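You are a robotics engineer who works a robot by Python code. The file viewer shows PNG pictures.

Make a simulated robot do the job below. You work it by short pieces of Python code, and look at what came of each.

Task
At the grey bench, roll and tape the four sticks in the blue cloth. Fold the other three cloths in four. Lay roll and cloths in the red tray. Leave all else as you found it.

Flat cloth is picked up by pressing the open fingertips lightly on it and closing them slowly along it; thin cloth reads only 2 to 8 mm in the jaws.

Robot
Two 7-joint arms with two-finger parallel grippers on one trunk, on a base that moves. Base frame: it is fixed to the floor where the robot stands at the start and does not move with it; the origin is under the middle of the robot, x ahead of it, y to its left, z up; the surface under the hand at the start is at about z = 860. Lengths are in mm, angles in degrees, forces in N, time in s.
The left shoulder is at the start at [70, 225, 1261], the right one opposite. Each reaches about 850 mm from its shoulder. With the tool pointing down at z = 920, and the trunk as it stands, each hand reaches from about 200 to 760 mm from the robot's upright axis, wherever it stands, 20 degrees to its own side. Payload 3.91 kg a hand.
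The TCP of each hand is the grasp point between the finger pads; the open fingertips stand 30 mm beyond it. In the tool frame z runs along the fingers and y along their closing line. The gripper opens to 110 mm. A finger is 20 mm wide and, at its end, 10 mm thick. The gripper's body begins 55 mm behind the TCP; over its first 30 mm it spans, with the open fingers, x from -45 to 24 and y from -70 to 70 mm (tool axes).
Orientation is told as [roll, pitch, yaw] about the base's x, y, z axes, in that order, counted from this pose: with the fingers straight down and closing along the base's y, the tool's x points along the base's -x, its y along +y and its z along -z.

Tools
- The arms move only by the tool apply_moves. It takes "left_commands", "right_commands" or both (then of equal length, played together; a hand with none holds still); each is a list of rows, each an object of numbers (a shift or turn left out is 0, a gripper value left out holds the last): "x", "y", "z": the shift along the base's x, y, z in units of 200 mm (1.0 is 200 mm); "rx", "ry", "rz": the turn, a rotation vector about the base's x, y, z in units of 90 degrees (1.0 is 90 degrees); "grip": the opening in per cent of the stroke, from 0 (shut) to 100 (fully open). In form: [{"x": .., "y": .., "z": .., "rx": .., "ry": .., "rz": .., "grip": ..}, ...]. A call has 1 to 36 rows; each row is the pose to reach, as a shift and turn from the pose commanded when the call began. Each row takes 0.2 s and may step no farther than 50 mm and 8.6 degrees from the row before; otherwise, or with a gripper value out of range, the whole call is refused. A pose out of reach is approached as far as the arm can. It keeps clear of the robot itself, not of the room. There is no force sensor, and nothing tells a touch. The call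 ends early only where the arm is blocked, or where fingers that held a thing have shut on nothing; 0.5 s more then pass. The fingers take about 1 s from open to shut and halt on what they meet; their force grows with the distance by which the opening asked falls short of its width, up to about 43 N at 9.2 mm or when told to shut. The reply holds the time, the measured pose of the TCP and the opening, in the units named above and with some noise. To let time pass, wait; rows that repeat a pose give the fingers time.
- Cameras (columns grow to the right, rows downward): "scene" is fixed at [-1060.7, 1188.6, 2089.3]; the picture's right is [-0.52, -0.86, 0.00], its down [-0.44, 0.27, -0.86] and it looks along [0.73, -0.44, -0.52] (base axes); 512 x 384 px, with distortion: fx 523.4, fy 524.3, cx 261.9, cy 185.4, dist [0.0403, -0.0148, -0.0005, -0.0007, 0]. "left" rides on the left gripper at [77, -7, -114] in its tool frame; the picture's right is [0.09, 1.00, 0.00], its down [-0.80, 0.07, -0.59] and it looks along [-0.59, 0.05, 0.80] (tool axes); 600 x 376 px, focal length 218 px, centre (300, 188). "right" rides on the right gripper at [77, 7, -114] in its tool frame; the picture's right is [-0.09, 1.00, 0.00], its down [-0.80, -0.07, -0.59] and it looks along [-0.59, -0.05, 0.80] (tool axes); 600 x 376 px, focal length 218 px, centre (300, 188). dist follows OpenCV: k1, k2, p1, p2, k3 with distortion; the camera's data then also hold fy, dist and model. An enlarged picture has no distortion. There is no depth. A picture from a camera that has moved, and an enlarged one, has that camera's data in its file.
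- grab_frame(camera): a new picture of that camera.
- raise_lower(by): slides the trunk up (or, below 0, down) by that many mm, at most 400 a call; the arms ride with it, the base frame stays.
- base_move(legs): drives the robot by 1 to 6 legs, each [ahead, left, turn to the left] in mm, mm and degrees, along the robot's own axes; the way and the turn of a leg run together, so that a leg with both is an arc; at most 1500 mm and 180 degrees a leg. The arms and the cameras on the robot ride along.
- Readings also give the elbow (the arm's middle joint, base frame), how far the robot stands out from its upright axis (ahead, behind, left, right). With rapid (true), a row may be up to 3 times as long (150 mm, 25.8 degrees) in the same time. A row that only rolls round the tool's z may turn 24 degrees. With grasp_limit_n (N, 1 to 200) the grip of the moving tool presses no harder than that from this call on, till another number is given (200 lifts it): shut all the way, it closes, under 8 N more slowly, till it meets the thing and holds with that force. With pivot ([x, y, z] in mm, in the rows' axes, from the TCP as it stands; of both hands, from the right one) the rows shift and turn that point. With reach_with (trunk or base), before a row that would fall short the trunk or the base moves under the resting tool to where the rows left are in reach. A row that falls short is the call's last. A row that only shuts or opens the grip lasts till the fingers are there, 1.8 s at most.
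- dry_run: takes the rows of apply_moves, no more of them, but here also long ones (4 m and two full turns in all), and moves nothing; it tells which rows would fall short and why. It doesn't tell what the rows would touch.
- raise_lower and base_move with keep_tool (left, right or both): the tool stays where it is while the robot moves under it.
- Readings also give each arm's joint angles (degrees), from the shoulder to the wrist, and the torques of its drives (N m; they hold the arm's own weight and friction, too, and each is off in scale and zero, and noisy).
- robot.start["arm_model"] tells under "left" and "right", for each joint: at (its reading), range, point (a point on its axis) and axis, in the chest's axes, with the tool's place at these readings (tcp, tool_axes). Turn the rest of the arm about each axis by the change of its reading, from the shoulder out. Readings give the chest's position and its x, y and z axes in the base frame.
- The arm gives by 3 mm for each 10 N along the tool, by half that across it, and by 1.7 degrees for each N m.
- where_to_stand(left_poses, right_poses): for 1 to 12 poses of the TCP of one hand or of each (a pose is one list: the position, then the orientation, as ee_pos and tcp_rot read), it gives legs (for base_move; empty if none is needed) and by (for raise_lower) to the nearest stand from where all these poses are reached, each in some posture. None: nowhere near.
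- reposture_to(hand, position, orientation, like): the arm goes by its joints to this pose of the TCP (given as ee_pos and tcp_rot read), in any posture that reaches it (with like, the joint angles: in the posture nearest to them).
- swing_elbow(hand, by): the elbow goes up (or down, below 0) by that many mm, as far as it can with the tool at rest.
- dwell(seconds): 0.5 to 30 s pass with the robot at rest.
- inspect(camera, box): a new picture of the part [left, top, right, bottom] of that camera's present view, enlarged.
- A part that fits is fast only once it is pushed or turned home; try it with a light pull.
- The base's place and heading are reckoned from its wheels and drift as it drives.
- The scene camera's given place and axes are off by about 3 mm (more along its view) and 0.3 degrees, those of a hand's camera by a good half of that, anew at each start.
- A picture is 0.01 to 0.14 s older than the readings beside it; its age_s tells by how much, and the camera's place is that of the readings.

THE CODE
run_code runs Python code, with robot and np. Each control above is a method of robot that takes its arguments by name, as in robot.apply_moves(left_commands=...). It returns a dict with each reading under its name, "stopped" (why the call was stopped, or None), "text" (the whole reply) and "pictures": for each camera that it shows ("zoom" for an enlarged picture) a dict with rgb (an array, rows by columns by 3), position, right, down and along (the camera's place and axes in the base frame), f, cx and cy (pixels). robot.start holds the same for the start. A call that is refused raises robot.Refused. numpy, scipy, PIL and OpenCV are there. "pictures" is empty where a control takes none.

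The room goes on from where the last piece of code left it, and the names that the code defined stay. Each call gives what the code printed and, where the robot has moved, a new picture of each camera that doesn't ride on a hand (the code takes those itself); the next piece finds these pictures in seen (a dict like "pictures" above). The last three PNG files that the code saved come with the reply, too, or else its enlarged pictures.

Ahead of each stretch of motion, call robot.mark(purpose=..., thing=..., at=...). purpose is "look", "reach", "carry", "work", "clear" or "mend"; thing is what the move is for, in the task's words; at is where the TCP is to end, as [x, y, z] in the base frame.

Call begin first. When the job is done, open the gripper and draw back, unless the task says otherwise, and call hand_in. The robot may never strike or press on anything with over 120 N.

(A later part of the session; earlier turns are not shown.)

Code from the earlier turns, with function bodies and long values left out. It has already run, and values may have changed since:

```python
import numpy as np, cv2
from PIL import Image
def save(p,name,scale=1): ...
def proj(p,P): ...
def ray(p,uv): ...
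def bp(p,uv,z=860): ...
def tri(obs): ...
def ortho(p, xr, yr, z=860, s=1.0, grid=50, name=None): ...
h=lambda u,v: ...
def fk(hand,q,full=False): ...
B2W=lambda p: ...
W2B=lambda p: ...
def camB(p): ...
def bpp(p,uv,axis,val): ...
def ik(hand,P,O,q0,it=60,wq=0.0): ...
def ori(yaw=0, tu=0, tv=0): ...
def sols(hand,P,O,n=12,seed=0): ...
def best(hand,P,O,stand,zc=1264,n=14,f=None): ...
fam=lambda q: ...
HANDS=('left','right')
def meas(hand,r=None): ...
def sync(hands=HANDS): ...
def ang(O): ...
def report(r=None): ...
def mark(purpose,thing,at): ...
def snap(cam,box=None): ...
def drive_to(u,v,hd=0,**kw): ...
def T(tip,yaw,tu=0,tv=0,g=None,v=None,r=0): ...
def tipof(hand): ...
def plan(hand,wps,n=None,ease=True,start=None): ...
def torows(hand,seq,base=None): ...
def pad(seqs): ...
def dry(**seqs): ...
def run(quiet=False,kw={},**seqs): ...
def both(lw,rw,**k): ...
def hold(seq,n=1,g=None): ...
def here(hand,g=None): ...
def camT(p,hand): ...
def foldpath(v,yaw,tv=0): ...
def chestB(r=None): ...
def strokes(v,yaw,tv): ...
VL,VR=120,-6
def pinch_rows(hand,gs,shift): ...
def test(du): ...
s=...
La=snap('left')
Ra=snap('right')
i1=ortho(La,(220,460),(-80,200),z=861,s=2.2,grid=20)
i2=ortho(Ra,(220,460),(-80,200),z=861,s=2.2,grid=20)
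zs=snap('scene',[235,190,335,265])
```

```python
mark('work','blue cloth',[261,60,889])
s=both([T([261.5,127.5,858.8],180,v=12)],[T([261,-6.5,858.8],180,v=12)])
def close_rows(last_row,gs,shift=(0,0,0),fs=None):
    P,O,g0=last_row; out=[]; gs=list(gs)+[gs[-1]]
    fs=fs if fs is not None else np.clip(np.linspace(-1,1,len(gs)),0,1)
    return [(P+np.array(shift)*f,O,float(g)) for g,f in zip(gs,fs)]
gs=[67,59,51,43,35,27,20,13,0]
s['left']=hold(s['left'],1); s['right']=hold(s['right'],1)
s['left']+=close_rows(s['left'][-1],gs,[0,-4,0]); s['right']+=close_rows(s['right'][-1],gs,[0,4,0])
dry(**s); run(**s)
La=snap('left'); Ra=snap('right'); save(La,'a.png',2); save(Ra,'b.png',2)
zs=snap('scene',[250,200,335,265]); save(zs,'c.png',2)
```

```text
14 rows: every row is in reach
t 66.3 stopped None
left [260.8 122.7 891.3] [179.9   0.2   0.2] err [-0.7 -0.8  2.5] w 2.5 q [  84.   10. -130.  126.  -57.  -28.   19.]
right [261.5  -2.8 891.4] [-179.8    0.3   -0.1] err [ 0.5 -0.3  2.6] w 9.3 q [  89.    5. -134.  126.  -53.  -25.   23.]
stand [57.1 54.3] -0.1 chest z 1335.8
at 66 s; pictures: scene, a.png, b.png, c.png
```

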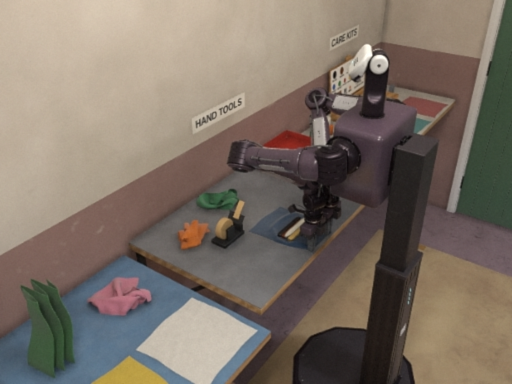

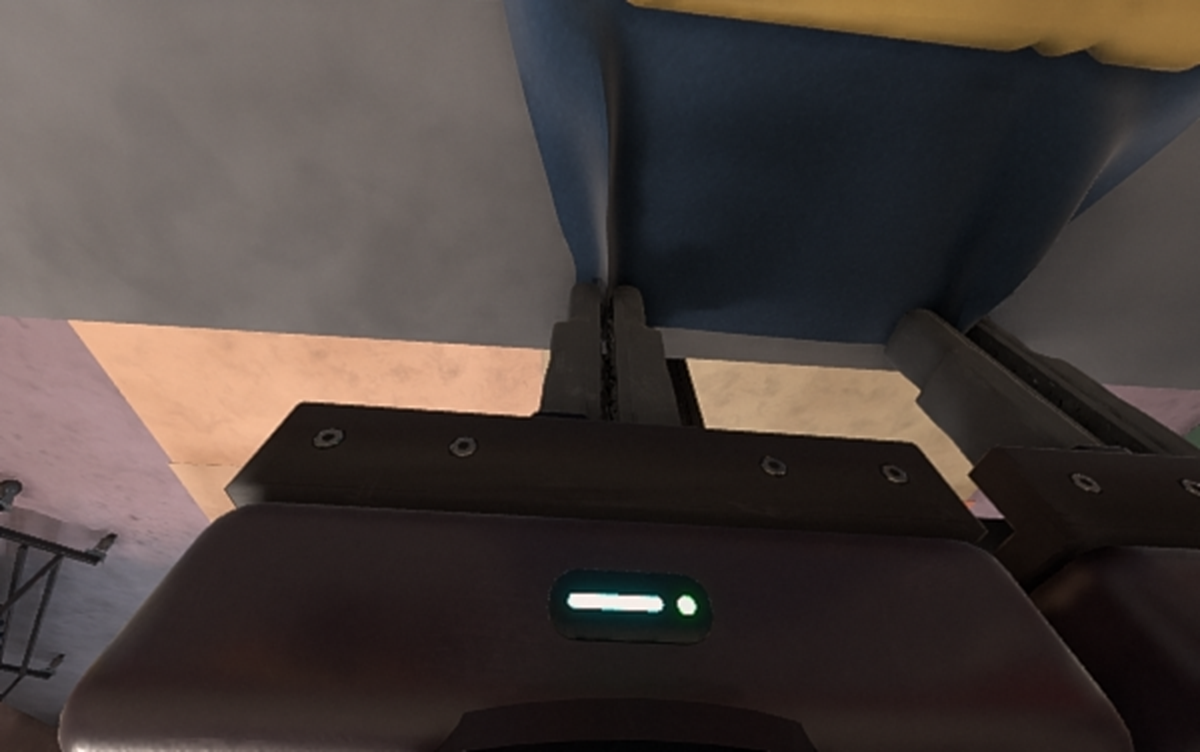

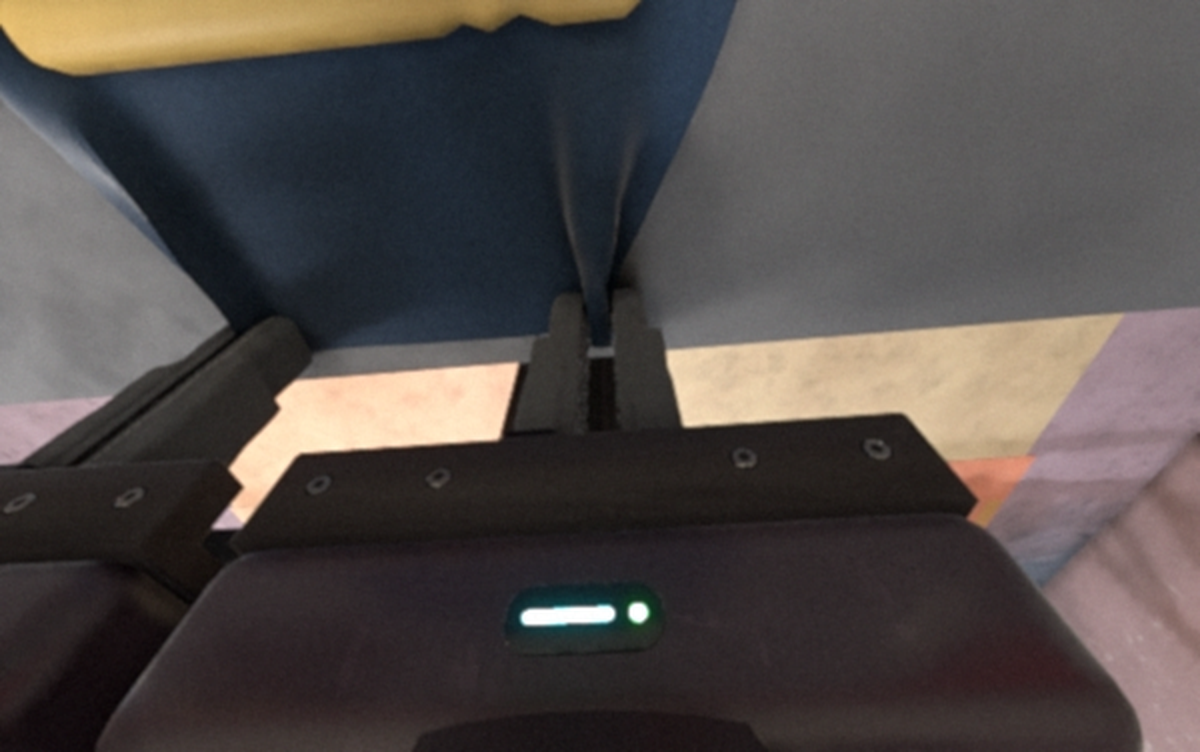

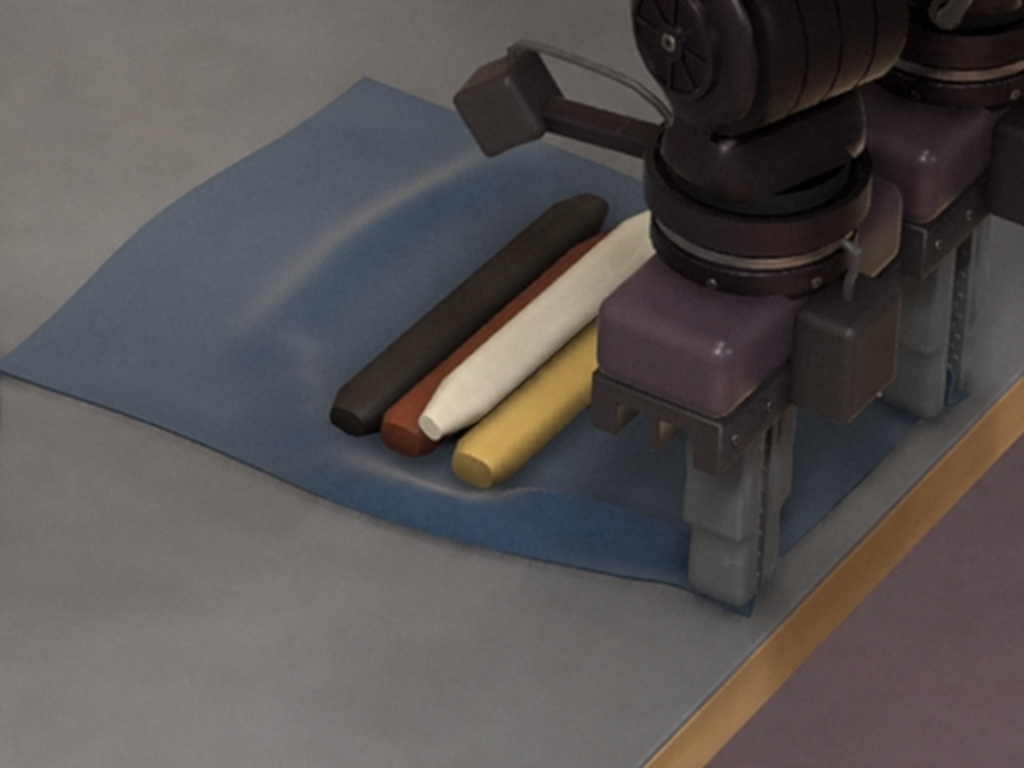

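```python
mark('work','blue cloth',[423,58,918])
def fp(v0,v1):
    pts=[(270,893,0),(303,930,6),(350,942,15),(388,924,25),(410,893,32)]
    return [T([u,v0+(v1-v0)*(i+1)/5,z],180,t,v=20,r=22) for i,(u,z,t) in enumerate(pts)]
s=both(fp(123.5,120.5),fp(-2.5,-5))
dry(**s); run(**s)
La=snap('left'); Ra=snap('right'); save(La,'a.png',2); save(Ra,'b.png',2)
zs=snap('scene',[240,190,335,261]); save(zs,'c.png',2)
```

```text
13 rows: every row is in reach
t 70.0 stopped None
left [425.8 118.8 917.7] [179.8  32.    0.2] err [-0.1 -1.7 -0.7] w 2.5 q [  89.   10. -126.   82.  -64.   34.  -20.]
right [426.2  -5.7 918.4] [179.9  31.9  -0.2] err [ 0.3 -0.7 -0. ] w 2.7 q [  92.    9. -130.   83.  -60.   36.  -17.]
stand [57.1 54.3] -0.1 chest z 1335.7
at 73 s; pictures: scene, a.png, b.png, c.png
```

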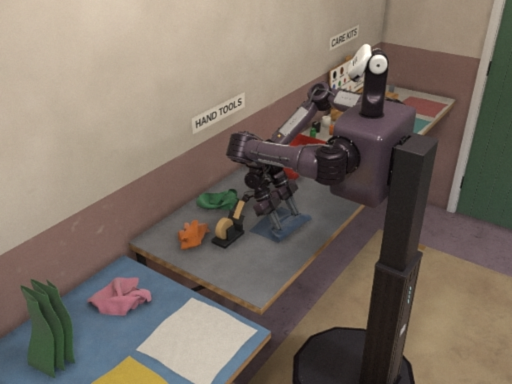

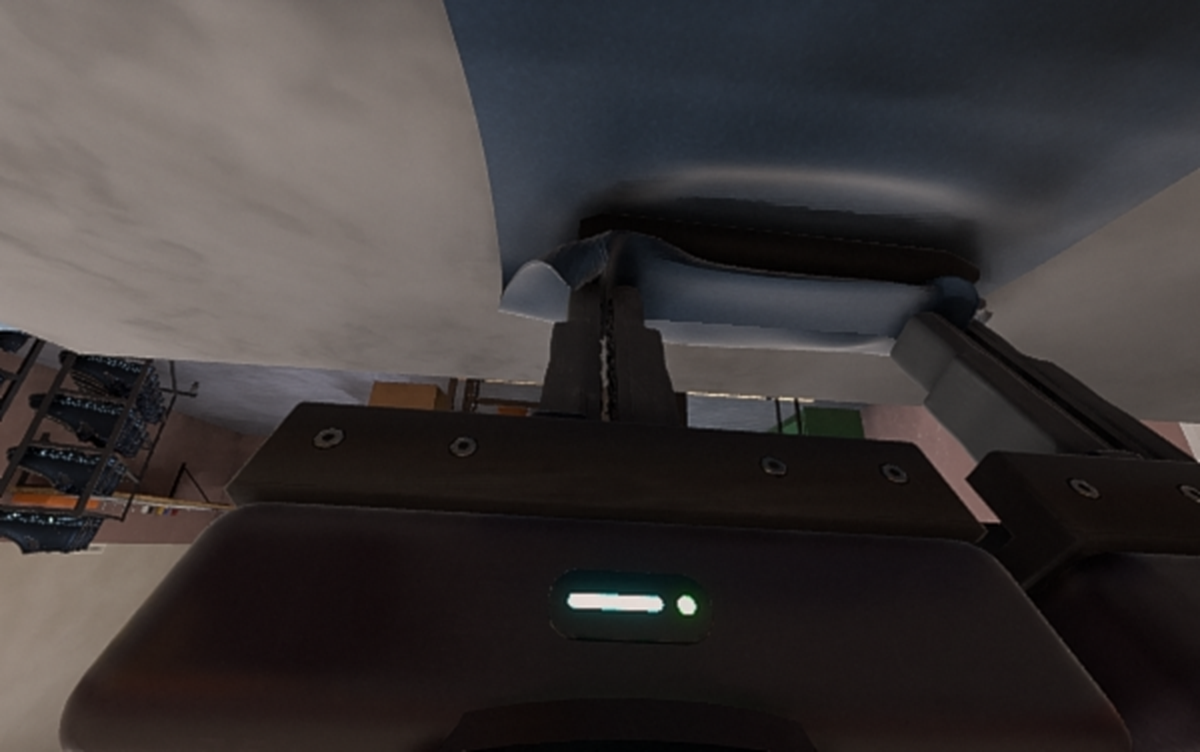

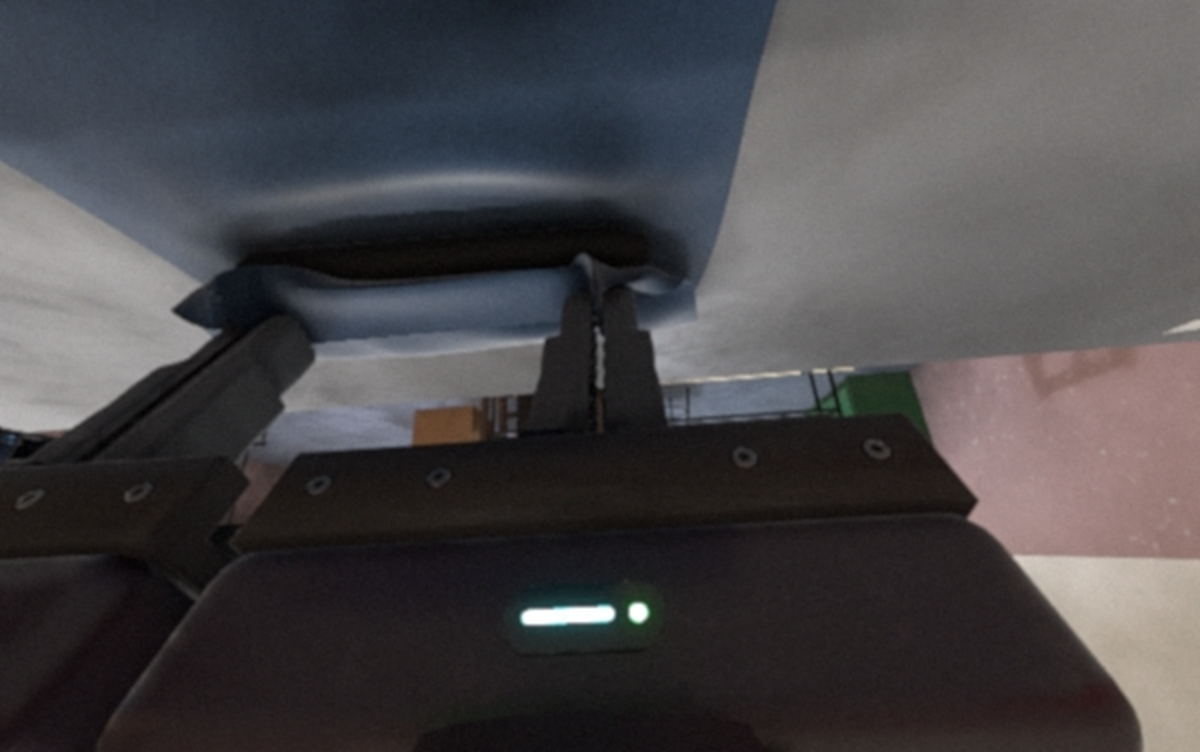

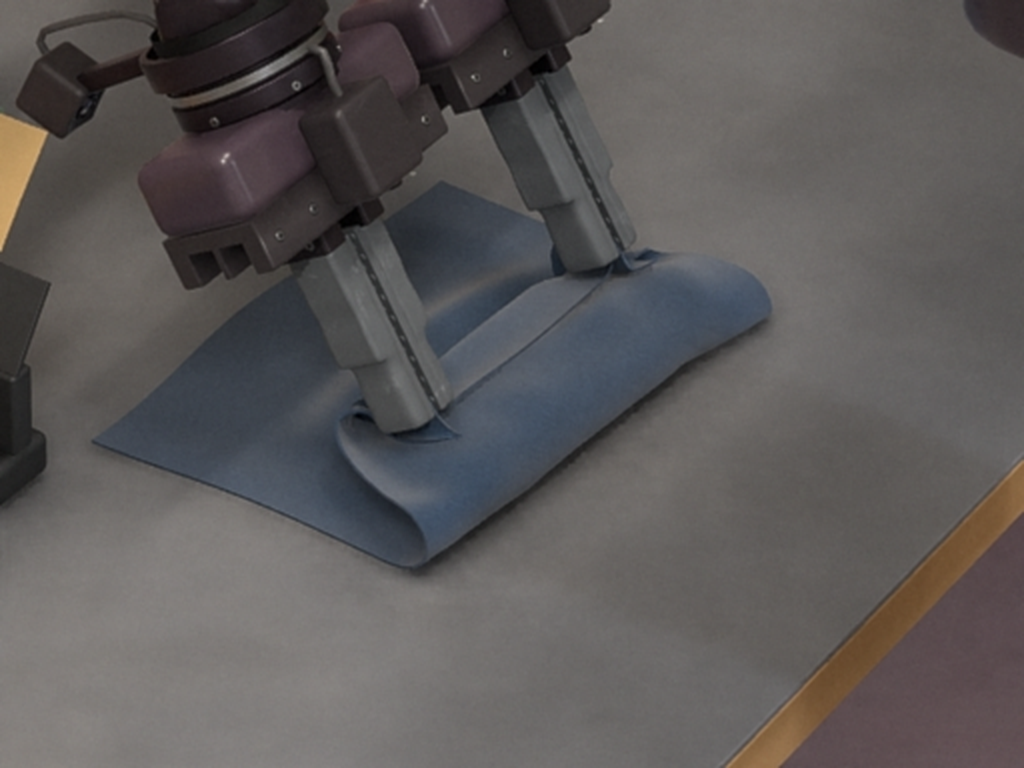

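```python
zl=snap('left',[230,75,510,190]); zr=snap('right',[80,75,360,190])
def bright(p,g=0.55): return (255*(p['rgb']/255.)**g).astype(np.uint8)
Image.fromarray(bright(zl)).resize((1200,752),Image.LANCZOS).save('a.png'); Image.fromarray(bright(zr)).resize((1200,752),Image.LANCZOS).save('b.png')
print('black L end',tri([(La,h(585,222)),(Ra,h(235,262))]))
print('black R end',tri([(La,h(978,275)),(Ra,h(648,245))]))
print('rear fold',bp(zs,h(415,568),861),bp(zs,h(770,312),870),'far corners',bp(zs,h(93,441),861),bp(zs,h(442,181),861))
```

```text
black L end (array([430.4, 125.9, 870.3]), [array([-0. ,  0.8]), array([-0.3, -0.8])])
black R end (array([421.5, -24.3, 871.8]), [array([-0.2,  0.7]), array([-0. , -0.7])])
rear fold [386.9 155.1 861. ] [357.7 -45.  870. ] far corners [526.8 158.7 861. ] [516.3 -61.2 861. ]
at 77 s; pictures: a.png, b.png
```

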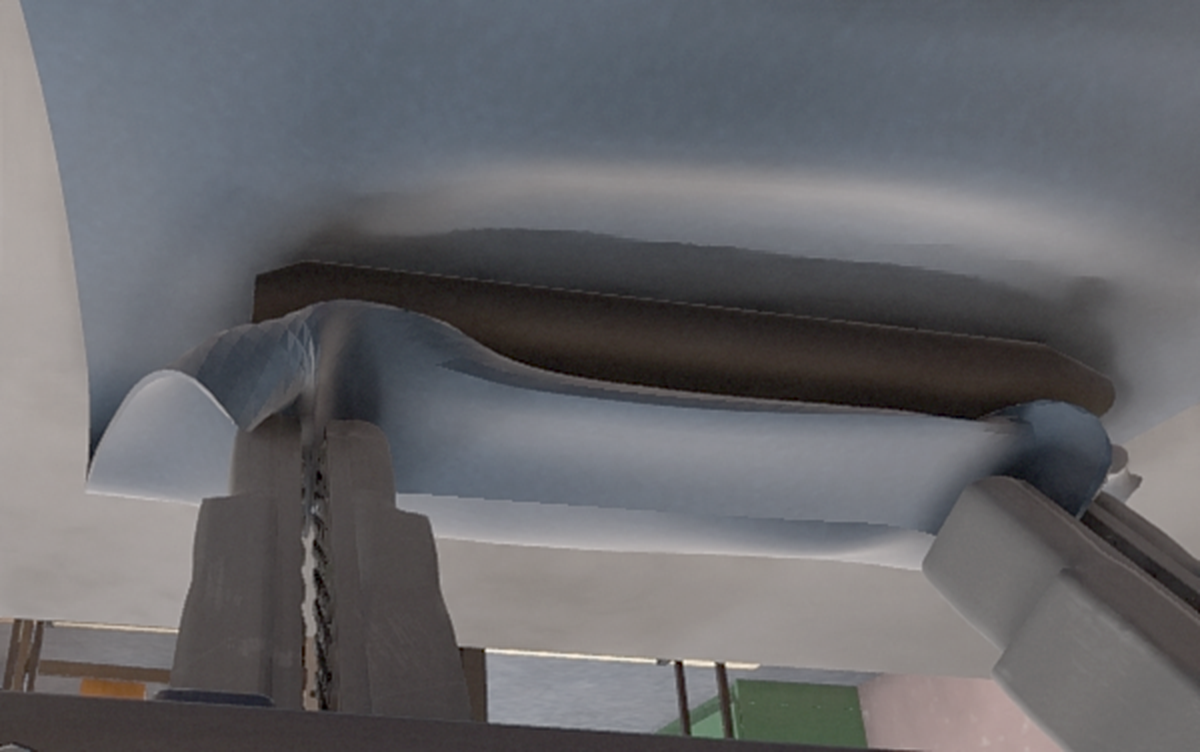

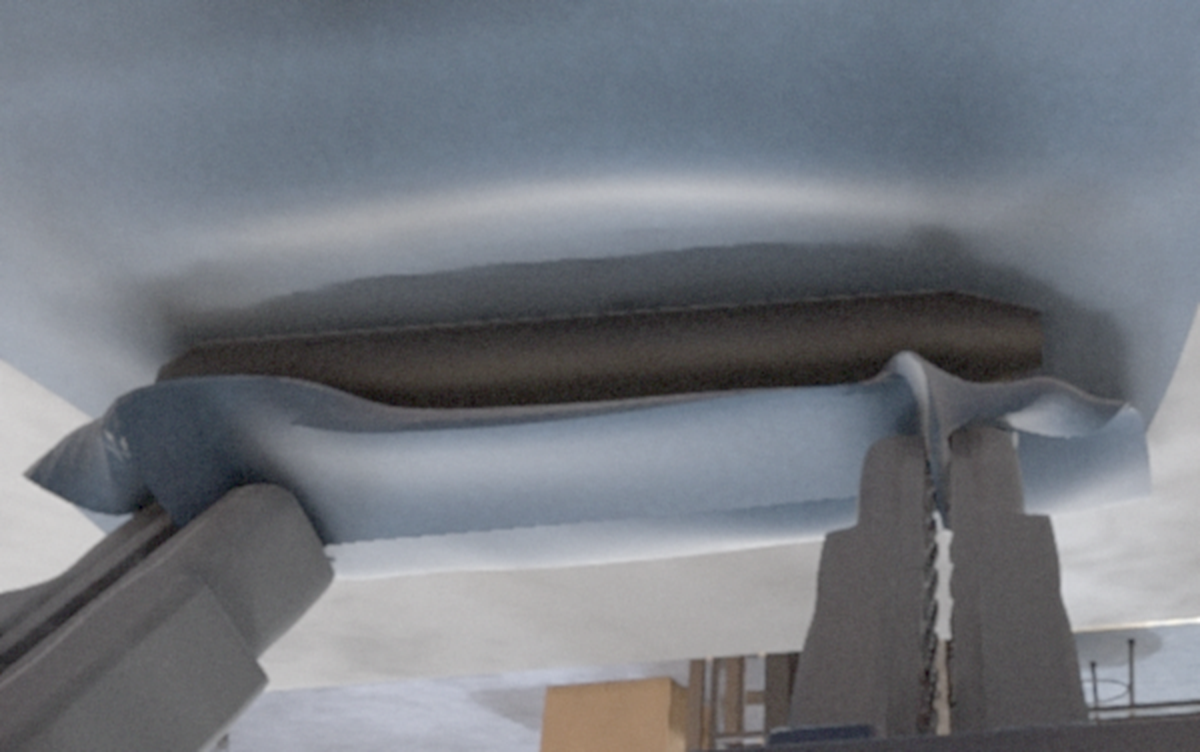

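```python
mark('clear','blue cloth',[440,58,950])
s=both([T([422,120.5,899],180,36,v=10)],[T([422,-5,899],180,36,v=10)])
for k in s: s[k]=hold(s[k],1,g=36)
run(**s,quiet=True)
s=both([T([436,120.5,925],180,22,v=20)],[T([436,-5,925],180,22,v=20)]); run(**s)
La=snap('left'); Ra=snap('right'); Image.fromarray(bright(La,.7)).resize((1200,752),Image.LANCZOS).save('a.png'); Image.fromarray(bright(Ra,.7)).resize((1200,752),Image.LANCZOS).save('b.png')
zs=snap('scene',[240,190,335,261]); save(zs,'c.png',2)
```

```text
t 80.9 stopped None
left [446.3 118.5 952.4] [179.9  22.1  -0.1] err [-0.9 -2.  -0.4] w 35.5 q [ 100.   12. -130.   93.  -56.   30.  -11.]
right [447.2  -5.7 952.2] [179.8  22.1   0.1] err [-0.1 -0.7 -0.6] w 35.7 q [  96.   14. -124.   92.  -63.   26.  -14.]
stand [57.1 54.3] -0.1 chest z 1333.4
at 81 s; pictures: scene, a.png, b.png, c.png
```

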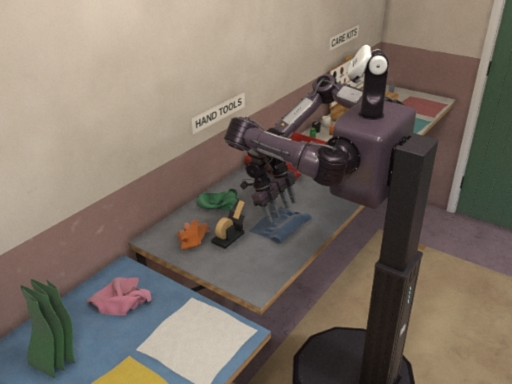

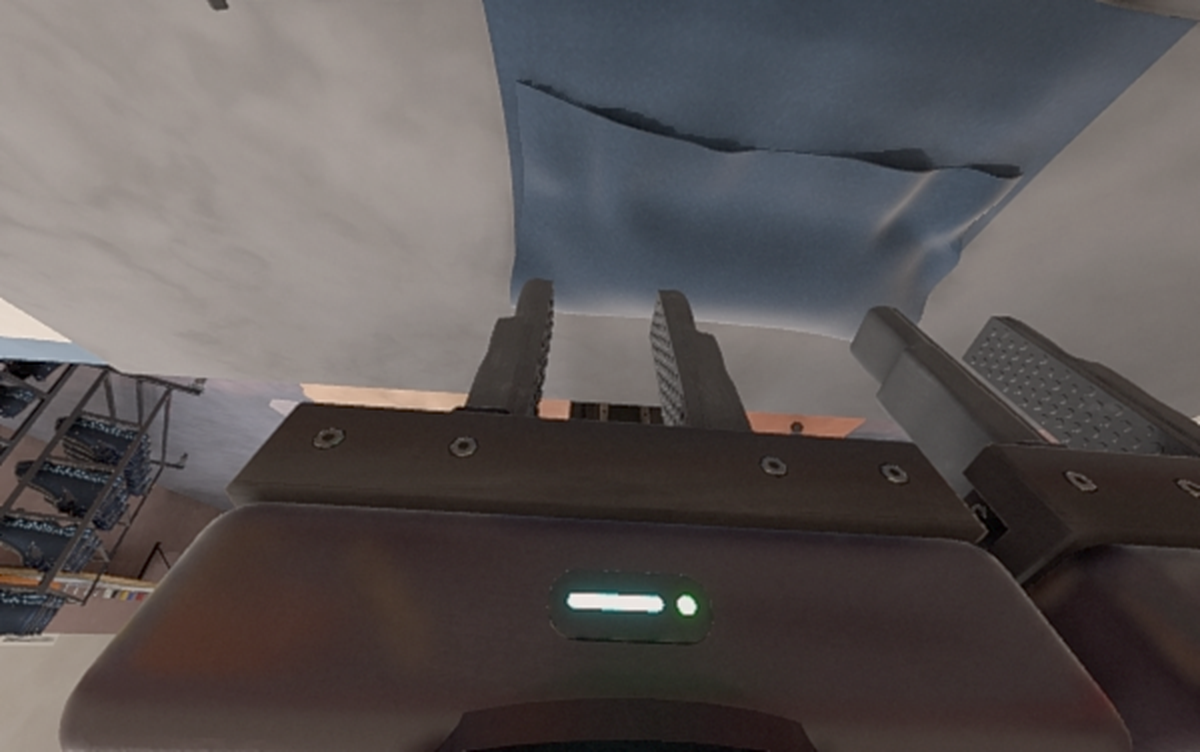

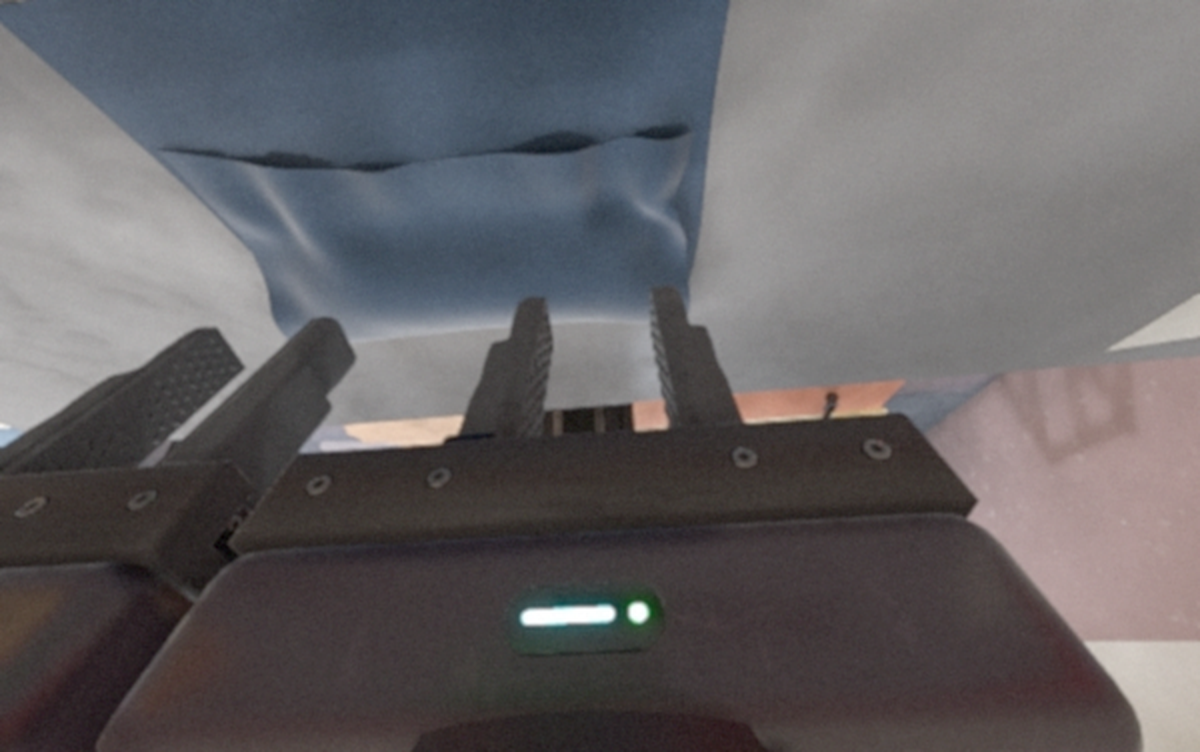

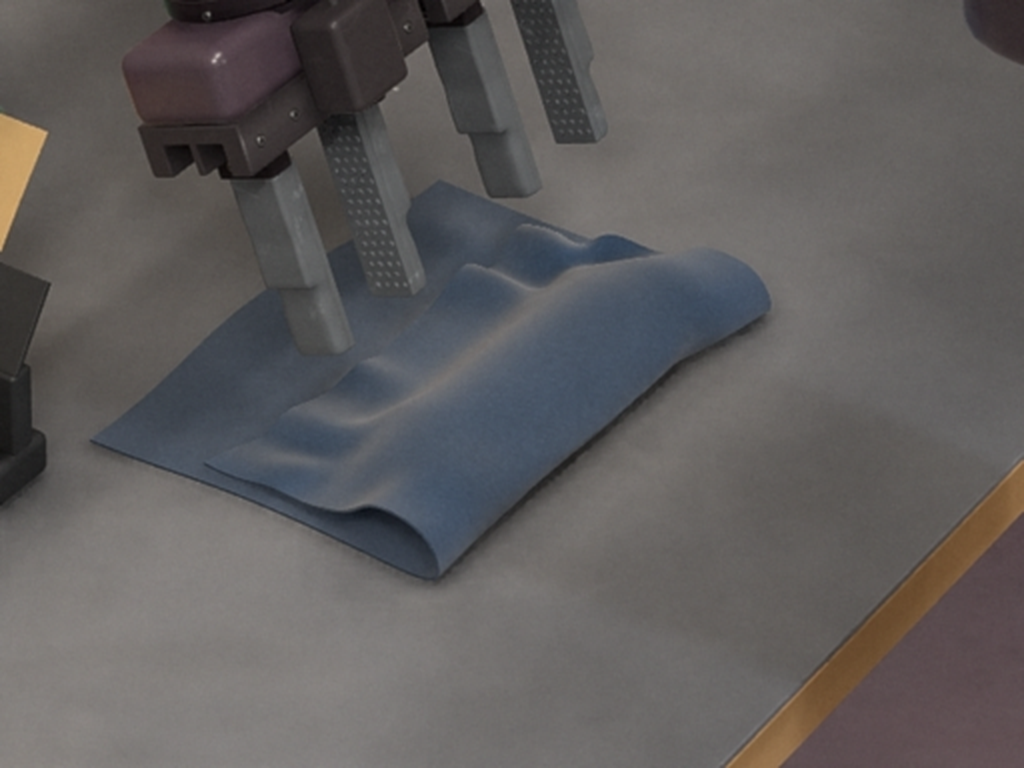

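```python
def line(p,uv):
    return [bp(p,uv,z).round(1) for z in (870,880,890,900)]
print('L sil',line(La,h(620,316))); print('R sil',line(Ra,h(480,327))); print('R sil',line(Ra,h(600,319)))
print('scene rear',line(zs,h(520,484)),line(zs,h(620,417)))
print('scene shoulder',line(zs,h(470,352)))
print('edge',[bpp(zs,h(*p),1,156).round() for p in [(205,463),(260,482),(310,505),(345,512),(375,507),(410,525),(433,550),(438,572),(425,577)]])
print('hem L',[bp(La,h(*p),863).round() for p in [(517,81),(600,116),(720,150),(800,153),(900,168),(1022,176)]])
print('hem R',[bp(Ra,h(*p),863).round() for p in [(160,150),(280,167),(380,170),(470,153),(560,152),(692,130)]])
print('far corners',bp(La,h(1195,20),861),bp(Ra,h(0,18),861))
```

```text
L sil [array([366.9, 103.4, 870. ]), array([379. , 104.7, 880. ]), array([391.1, 106. , 890. ]), array([403.2, 107.4, 900. ])]
R sil [array([367.6,  68.3, 870. ]), array([379.8,  63.2, 880. ]), array([392. ,  58.1, 890. ]), array([404.3,  53. , 900. ])]
R sil [array([365.9,  -1.2, 870. ]), array([378.3,  -1.9, 880. ]), array([390.6,  -2.6, 890. ]), array([402.9,  -3.3, 900. ])]
scene rear [array([376.8, 101.6, 870. ]), array([369.7, 113.2, 880. ]), array([362.7, 124.8, 890. ]), array([355.6, 136.4, 900. ])] [array([368.8,  45.5, 870. ]), array([361.8,  57.6, 880. ]), array([354.8,  69.6, 890. ]), array([347.8,  81.7, 900. ])]
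scene shoulder [array([436.7,  42.1, 870. ]), array([429.2,  54.2, 880. ]), array([421.6,  66.3, 890. ]), array([414. ,  78.4, 900. ])]
edge [array([478., 156., 870.]), array([454., 156., 871.]), array([432., 156., 870.]), array([417., 156., 874.]), array([404., 156., 881.]), array([389., 156., 880.]), array([379., 156., 873.]), array([377., 156., 864.]), array([382., 156., 860.])]
hem L [array([482., 153., 863.]), array([473., 123., 863.]), array([464.,  75., 863.]), array([466.,  44., 863.]), array([464.,   2., 863.]), array([466., -49., 863.])]
hem R [array([479., 156., 863.]), array([468., 117., 863.]), array([463.,  79., 863.]), array([466.,  41., 863.]), array([462.,   6., 863.]), array([466., -45., 863.])]
far corners [517.5 -56.1 861. ] [520.5 167.1 861. ]
at 81 s; pictures: none, as the robot has not moved
```

```python
from scipy import ndimage as ndi
def boxfor(p,xr,yr,zr=(860,900),m=6):
    P=np.array([[x,y,z] for x in xr for y in yr for z in zr]); uv=proj(p,P); H,W=p['rgb'].shape[:2]
    return [max(0,np.nanmin(uv[:,0])-m),max(0,np.nanmin(uv[:,1])-m),min(W,np.nanmax(uv[:,0])+m),min(H,np.nanmax(uv[:,1])+m)]
def avgsnap(cam,box,n=4):
    ps=[snap(cam,box) for _ in range(n)]; p=dict(ps[0]); p['rgb']=np.mean([q['rgb'] for q in ps],0).astype(np.float32); return p
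def sweep(p1,p2,xr,yr,zs_,s=2.,win=(7,31),hp=4):
    sc=[]
    for z in zs_:
        a,b=[np.log(ortho(p,xr,yr,z=z,s=s,grid=0).astype(np.float32).clip(0).mean(2)+4) for p in (p1,p2)]
        a=ndi.gaussian_filter(a,1.)-ndi.gaussian_filter(a,hp*s); b=ndi.gaussian_filter(b,1.)-ndi.gaussian_filter(b,hp*s)
        f=lambda x: ndi.uniform_filter(x,win)
        sc.append(f(a*b)/np.sqrt(f(a*a)*f(b*b)+1e-12))
    return np.array(sc)
xr,yr=(360,480),(20,95)
pl=avgsnap('left',boxfor(La,xr,yr)); pr=avgsnap('right',boxfor(Ra,xr,yr))
ZS=np.arange(856,906,1.)
sc=sweep(pl,pr,xr,yr,ZS,win=(5,121))
prof=sc[:,:,sc.shape[2]//2]
im=np.clip(prof[::-1,::-1]*255,0,255).astype(np.uint8)
Image.fromarray(im).resize((im.shape[1]*4,im.shape[0]*8),Image.NEAREST).save('a.png')
for i in range(0,prof.shape[1],8): print(xr[1]-i/2, ZS[prof[:,i].argmax()], round(float(prof[:,i].max()),2),end=' | ')
Image.fromarray(np.hstack([bright(pl),bright(pr)])).save('b.png')
```

```text
480.0 874.0 0.94 | 476.0 870.0 0.96 | 472.0 864.0 0.96 | 468.0 877.0 0.97 | 464.0 871.0 0.94 | 460.0 883.0 0.81 | 456.0 879.0 0.8 | 452.0 876.0 0.77 | 448.0 870.0 0.8 | 444.0 868.0 0.72 | 440.0 862.0 0.66 | 436.0 880.0 0.59 | 432.0 877.0 0.75 | 428.0 885.0 0.68 | 424.0 868.0 0.57 | 420.0 869.0 0.54 | 416.0 858.0 0.64 | 412.0 869.0 0.43 | 408.0 871.0 0.33 | 404.0 861.0 0.38 | 400.0 856.0 0.28 | 396.0 861.0 0.3 | 392.0 904.0 0.14 | 388.0 894.0 0.13 | 384.0 890.0 0.19 | 380.0 887.0 0.3 | 376.0 884.0 0.35 | 372.0 880.0 0.35 | 368.0 877.0 0.27 | 364.0 879.0 0.21 |
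at 81 s; pictures: a.png, b.png
```

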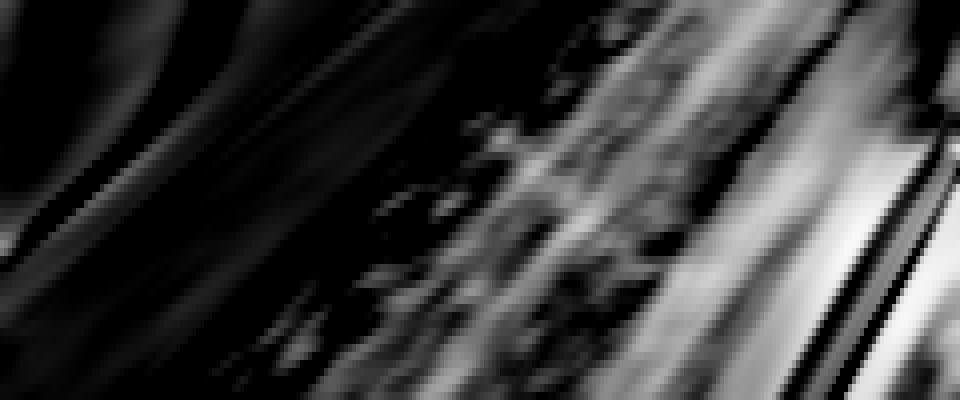

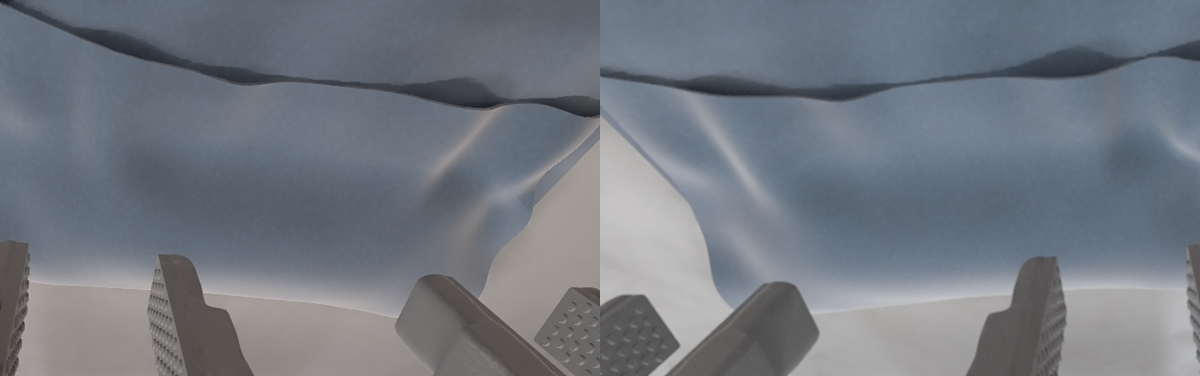

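```python
def sweep(p1,p2,xr,yr,zs_,s=2.,win=(7,31),hp=1.6):
    sc=[]
    for z in zs_:
        a,b=[np.log(ortho(p,xr,yr,z=z,s=s,grid=0).astype(np.float32).clip(0).mean(2)+4) for p in (p1,p2)]
        o=[]
        for x in (a,b):
            x=ndi.gaussian_filter(x,.9); x=x-ndi.gaussian_filter1d(x,hp*s,axis=1); x=x/np.sqrt(ndi.uniform_filter(x*x,(9,21))+1e-10); o.append(x)
        a,b=o; f=lambda x: ndi.uniform_filter(x,win)
        sc.append(f(a*b)/np.sqrt(f(a*a)*f(b*b)+1e-12))
    return np.array(sc)
ZS=np.arange(856,906,.5)
sc=sweep(pl,pr,xr,yr,ZS,win=(5,101))
prof=sc[:,:,sc.shape[2]//2]
im=np.clip(prof[::-1,::-1]*400,0,255).astype(np.uint8)
Image.fromarray(im).resize((im.shape[1]*4,im.shape[0]*4),Image.NEAREST).save('a.png')
for i in range(0,prof.shape[1],8): print(xr[1]-i/2, ZS[prof[:,i].argmax()], round(float(prof[:,i].max()),2),end=' | ')
```

```text
480.0 871.5 0.38 | 476.0 874.0 0.21 | 472.0 864.0 0.39 | 468.0 884.0 0.34 | 464.0 862.0 0.33 | 460.0 879.5 0.29 | 456.0 875.0 0.24 | 452.0 876.5 0.24 | 448.0 904.5 0.23 | 444.0 884.0 0.37 | 440.0 872.0 0.48 | 436.0 885.0 0.29 | 432.0 880.5 0.37 | 428.0 882.5 0.32 | 424.0 887.5 0.44 | 420.0 869.0 0.44 | 416.0 880.0 0.41 | 412.0 868.5 0.34 | 408.0 871.0 0.45 | 404.0 891.0 0.28 | 400.0 875.0 0.38 | 396.0 856.0 0.25 | 392.0 877.0 0.22 | 388.0 875.0 0.22 | 384.0 874.0 0.36 | 380.0 898.5 0.23 | 376.0 883.0 0.29 | 372.0 901.0 0.29 | 368.0 858.5 0.18 | 364.0 891.5 0.26 |
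at 81 s; pictures: a.png
```

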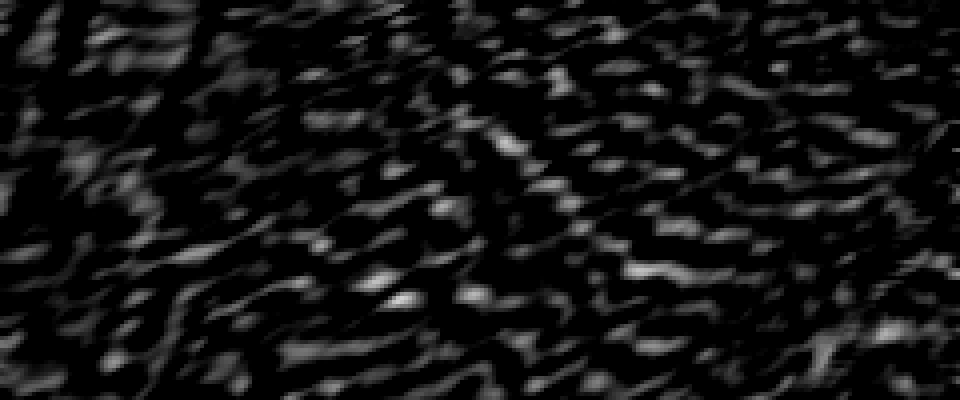

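```python
SG={'left':1,'right':-1}; YW={'left':-90,'right':90}
def RP(hand,G,th,off,vc,g=None,v=None,r=0,dv=48,tv=9):
    # off=(forward, towards tips) of the tip centre from the bundle centre G=(u,z), in the tilted tool frame
    t=np.radians(th); f=np.array([np.cos(t),-np.sin(t)]); a=np.array([-np.sin(t),-np.cos(t)])
    p=np.array(G,float)+off[0]*f+off[1]*a
    return T([p[0],vc+SG[hand]*dv+(1.8 if hand=='left' else .7),p[1]],YW[hand],th,SG[hand]*tv,g=g,v=v,r=r)
pre={k:[T([420,51+SG[k]*76,925],SG[k]*-135,10,SG[k]*4,g=60,r=15),RP(k,(406,908),0,(0,9),51,g=84)] for k in HANDS}
st={k:[RP(k,(406,875),0,(0,9),51),RP(k,(400,900),8,(0,9),45),RP(k,(385,913),28,(0,9),20),RP(k,(360,912),55,(0,9),-10)] for k in HANDS}
dry(**both(pre['left']+st['left'],pre['right']+st['right']))
for k in HANDS:
    o='left' if k=='right' else 'right'
    w={k:pre[k]+st[k]+[RP(k,(360,912),55,(0,-45),-10),RP(k,(360,912),-35,(0,-45),-10),RP(k,(360,912),-35,(0,25),-10),RP(k,(360,912),55,(0,25),-10)],o:pre[o]+st[o]}
    s=both(pre['left']+st['left'],pre['right']+st['right'])
    s[k]=s[k]+plan(k,w[k][6:],start=s[k][-1]); dry(**s)
```

```text
20 rows: every row is in reach
47 rows: left hand would fall short: row 25, 26 (row 25: the arm would meet the robot's body; short by 11.0 mm and 10.0 degrees; the last pose is in reach with the trunk moved by -350.0 mm; with reach_with the robot looks for a place from which the rows are in reach)
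47 rows: right hand would fall short: row 25, 26 (row 25: joint 4 at its end (1 is at the shoulder); short by 11.0 mm and 10.0 degrees; another posture of the arm reaches the last pose; with reach_with the robot looks for a place from which the rows are in reach)
at 81 s; pictures: scene
```

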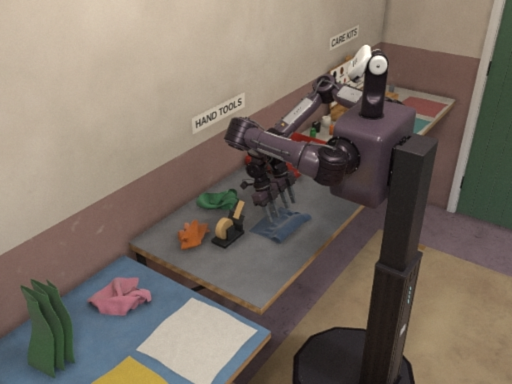

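```python
for GU,VC in ((385,-10),(400,-10)):
    st={k:[RP(k,(406,875),0,(0,9),51),RP(k,(404,900),8,(0,9),45),RP(k,(GU+10,913),28,(0,9),20),RP(k,(GU,912),55,(0,9),VC)] for k in HANDS}
    print(GU)
    for k in HANDS:
        s=both(pre['left']+st['left'],pre['right']+st['right'])
        s[k]=s[k]+plan(k,[RP(k,(GU,912),55,(0,-45),VC),RP(k,(GU,912),-35,(0,-45),VC),RP(k,(GU,912),-35,(0,25),VC),RP(k,(GU,912),55,(0,25),VC)],start=s[k][-1]); dry(**s)
```

```text
385
47 rows: left hand would fall short: row 25 (row 25: the arm would meet the robot's body; short by 5.0 mm and 4.0 degrees; the last pose is in reach with the trunk moved by -350.0 mm; with reach_with the robot looks for a place from which the rows are in reach)
47 rows: right hand would fall short: row 26 (row 26: joint 3 at its end (1 is at the shoulder); short by 10.0 mm and 1.0 degrees; another posture of the arm reaches the last pose; with reach_with the robot looks for a place from which the rows are in reach)
400
47 rows: every row is in reach
47 rows: every row is in reach
at 81 s; pictures: scene
```

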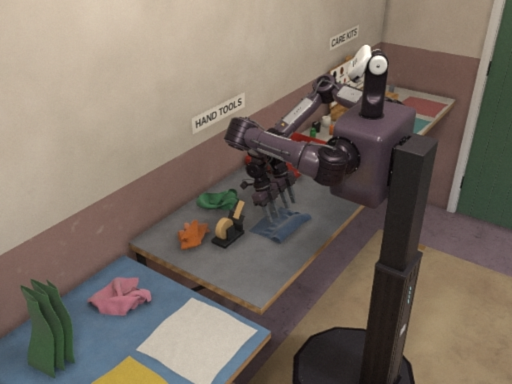

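```python
mark('reach','roll',[406,51,896])
w={k:[T([420,51+SG[k]*76,925],SG[k]*-135,10,SG[k]*4,g=60,r=15),RP(k,(406,908),0,(0,9),51,g=84,r=10),RP(k,(406,875),0,(0,9),51,g=84,v=18)] for k in HANDS}
s=both(w['left'],w['right'])
for k in s: s[k]=hold(hold(s[k],1,g=70),1,g=0)
run(**s,kw=dict(grasp_limit_n=18))
def look3(box=[240,185,345,264]):
    global La,Ra,zs
    La=snap('left'); Ra=snap('right'); zs=snap('scene',box)
    Image.fromarray(bright(La,.7)).resize((1200,752),Image.LANCZOS).save('a.png'); Image.fromarray(bright(Ra,.7)).resize((1200,752),Image.LANCZOS).save('b.png'); Image.fromarray(bright(zs,.8)).resize((1024,768),Image.LANCZOS).save('c.png')
look3()
```

```text
t 87.4 stopped None
left [404.3 103.6 895.6] [-90.   -0.2   8.9] err [-1.7 -1.9 -0. ] w 39.0 q [  83.   26. -119.  110.  -52.  -15.   79.]
right [405.3  -2.1 895.6] [89.9 -0.  -9.2] err [-0.7 -1.1 -0. ] w 38.2 q [  80.   30. -115.  111.  -54.  -17.   75.]
stand [57.1 54.3] -0.1 chest z 1335.4
at 89 s; pictures: scene, a.png, b.png, c.png
```

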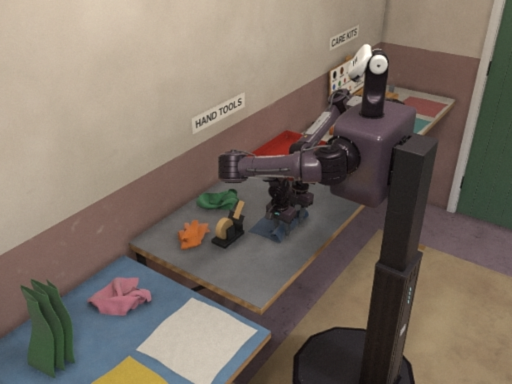

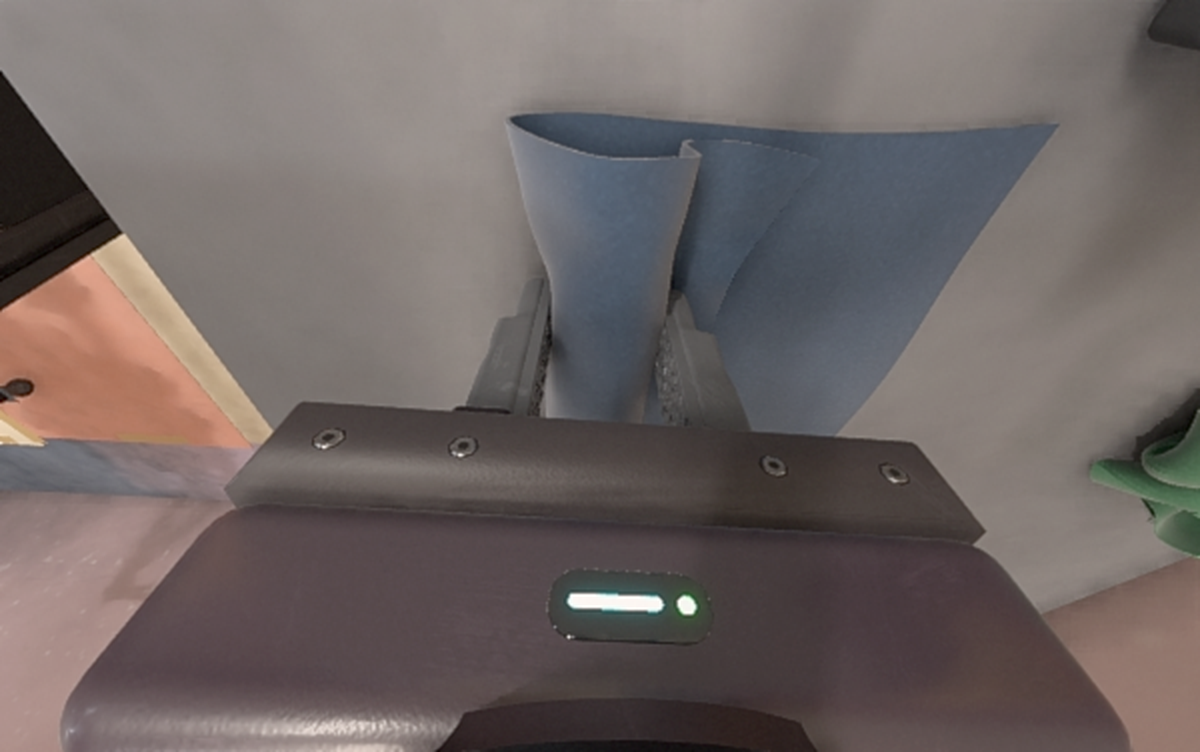

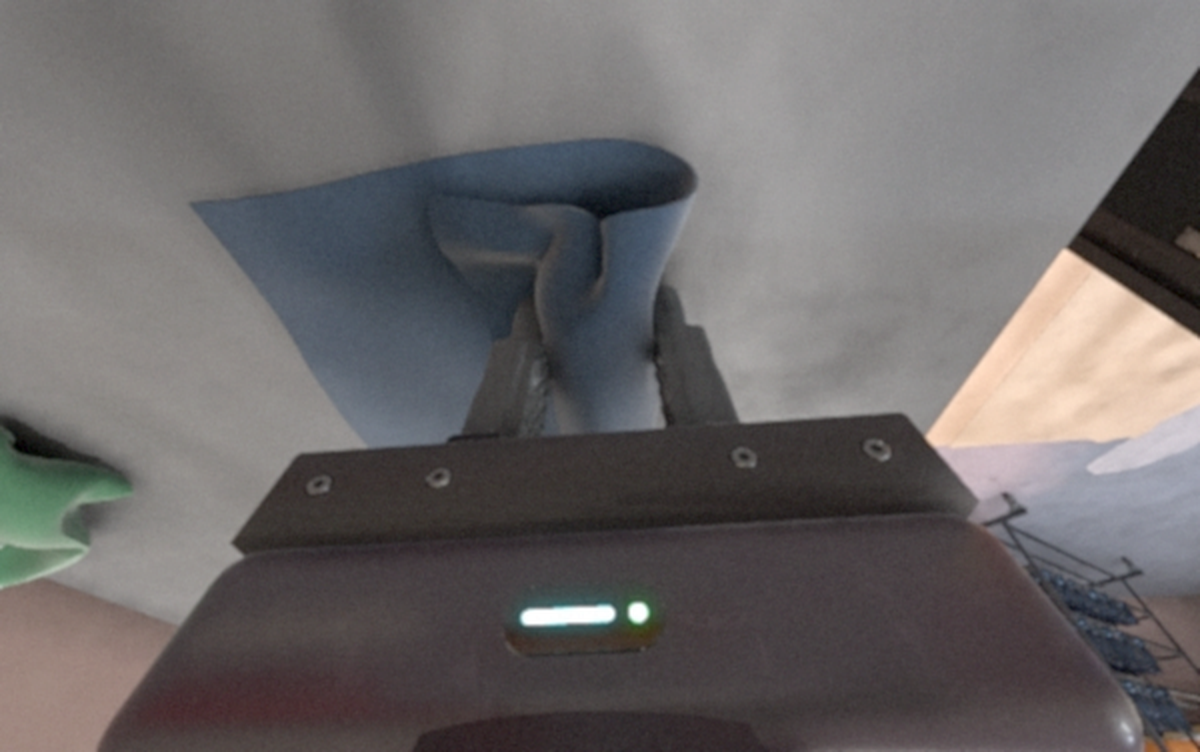

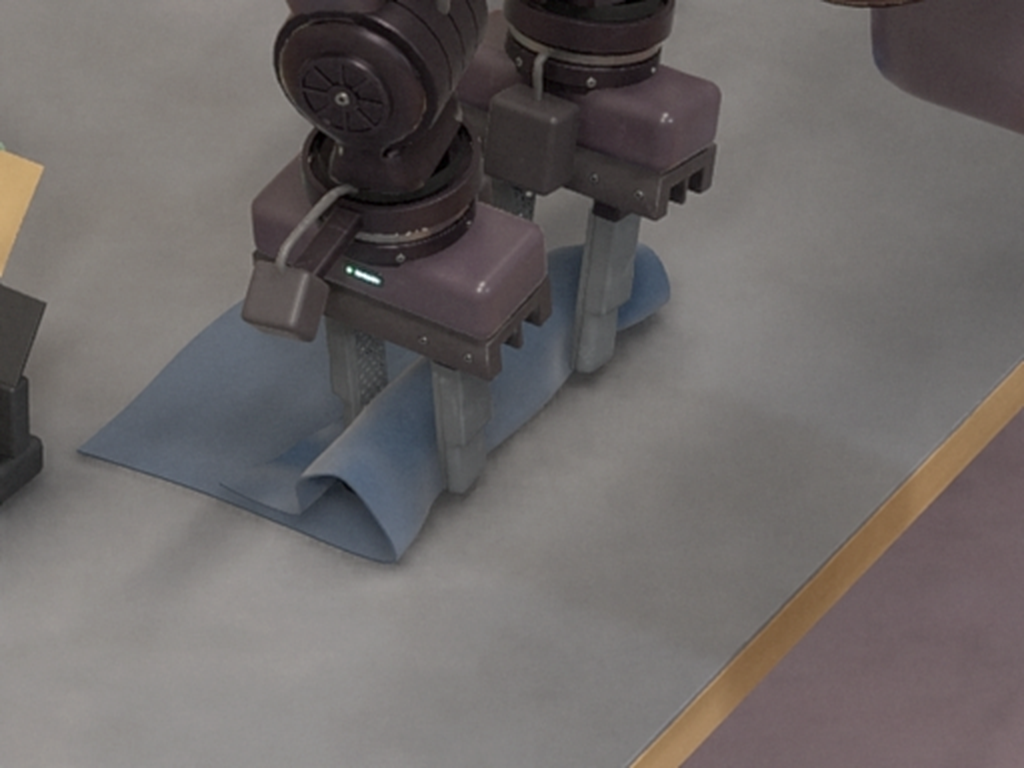

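```python
print('top sil',[bp(zs,h(400,377),z).round() for z in (890,900,910)])
print('top sil',[bp(zs,h(560,247),z).round() for z in (890,900,910)])
print('rear low sil',[bp(zs,h(535,415),z).round() for z in (862,870,880)])
print('apex L',tri([(zs,h(338,477)),(La,h(620,158))]))
print('front fold L',tri([(zs,h(298,481)),(La,h(698,157))]))
print('inner corner L',tri([(zs,h(221,485)),(La,h(818,157))]))
print('far corner L',tri([(zs,h(79,452)),(La,h(1057,125))]))
print('rear L',tri([(zs,h(396,561)),(La,h(508,120))]))
print('far R',bp(Ra,h(191,203),861),'inner R',bp(Ra,h(430,200),866), 'rear R',bp(Ra,h(695,180),870))
```

```text
top sil [array([426.,  79., 890.]), array([418.,  91., 900.]), array([410., 103., 910.])]
top sil [array([422., -39., 890.]), array([414., -26., 900.]), array([407., -13., 910.])]
rear low sil [array([386.,  37., 862.]), array([381.,  46., 870.]), array([374.,  58., 880.])]
apex L (array([401.8, 163.6, 900.1]), [array([-2.3,  0.5]), array([-3.3,  2.7])])
front fold L (array([420.6, 162.7, 890.2]), [array([-1.6,  0. ]), array([-2.3,  1.2])])
inner corner L (array([458. , 160.2, 871. ]), [array([-0.2,  0. ]), array([-0.2,  0. ])])
far corner L (array([518.8, 172.7, 868.5]), [array([0.4, 1. ]), array([1.8, 0.6])])
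rear L (array([374.2, 160.8, 869.5]), [array([-0.6,  0.2]), array([-0.4,  0.6])])
far R [526.5 -47.9 861. ] inner R [451.7 -44.3 866. ] rear R [374.3 -44.7 870. ]
at 89 s; pictures: none, as the robot has not moved
```

```python
VC=-25; OFF=(0,15)
st={k:[RP(k,(404,905),3,OFF,45,v=18,r=8),RP(k,(400,924),18,OFF,25,v=22,r=8),RP(k,(404,920),45,OFF,-12,v=22,r=8),RP(k,(424,902),60,OFF,VC,v=14,r=5),RP(k,(398,903),58,OFF,VC,v=14)] for k in HANDS}
s=both(st['left'],st['right']); r=dry(**s)
if 'every row' in r['text']:
    mark('work','roll',[411,VC,911]); run(**s); look3([250,175,355,254])
```

```text
12 rows: left hand would fall short: row 10 (row 10: joint 3 at its end (1 is at the shoulder); short by 4.0 mm and 2.0 degrees; another posture of the arm reaches the last pose; with reach_with the robot looks for a place from which the rows are in reach)
right hand would fall short: row 10 (row 10: joint 3, 5 at its end (1 is at the shoulder); short by 5.0 mm and 2.0 degrees; another posture of the arm reaches the last pose; with reach_with the robot looks for a place from which the rows are in reach)
at 90 s; pictures: scene
```

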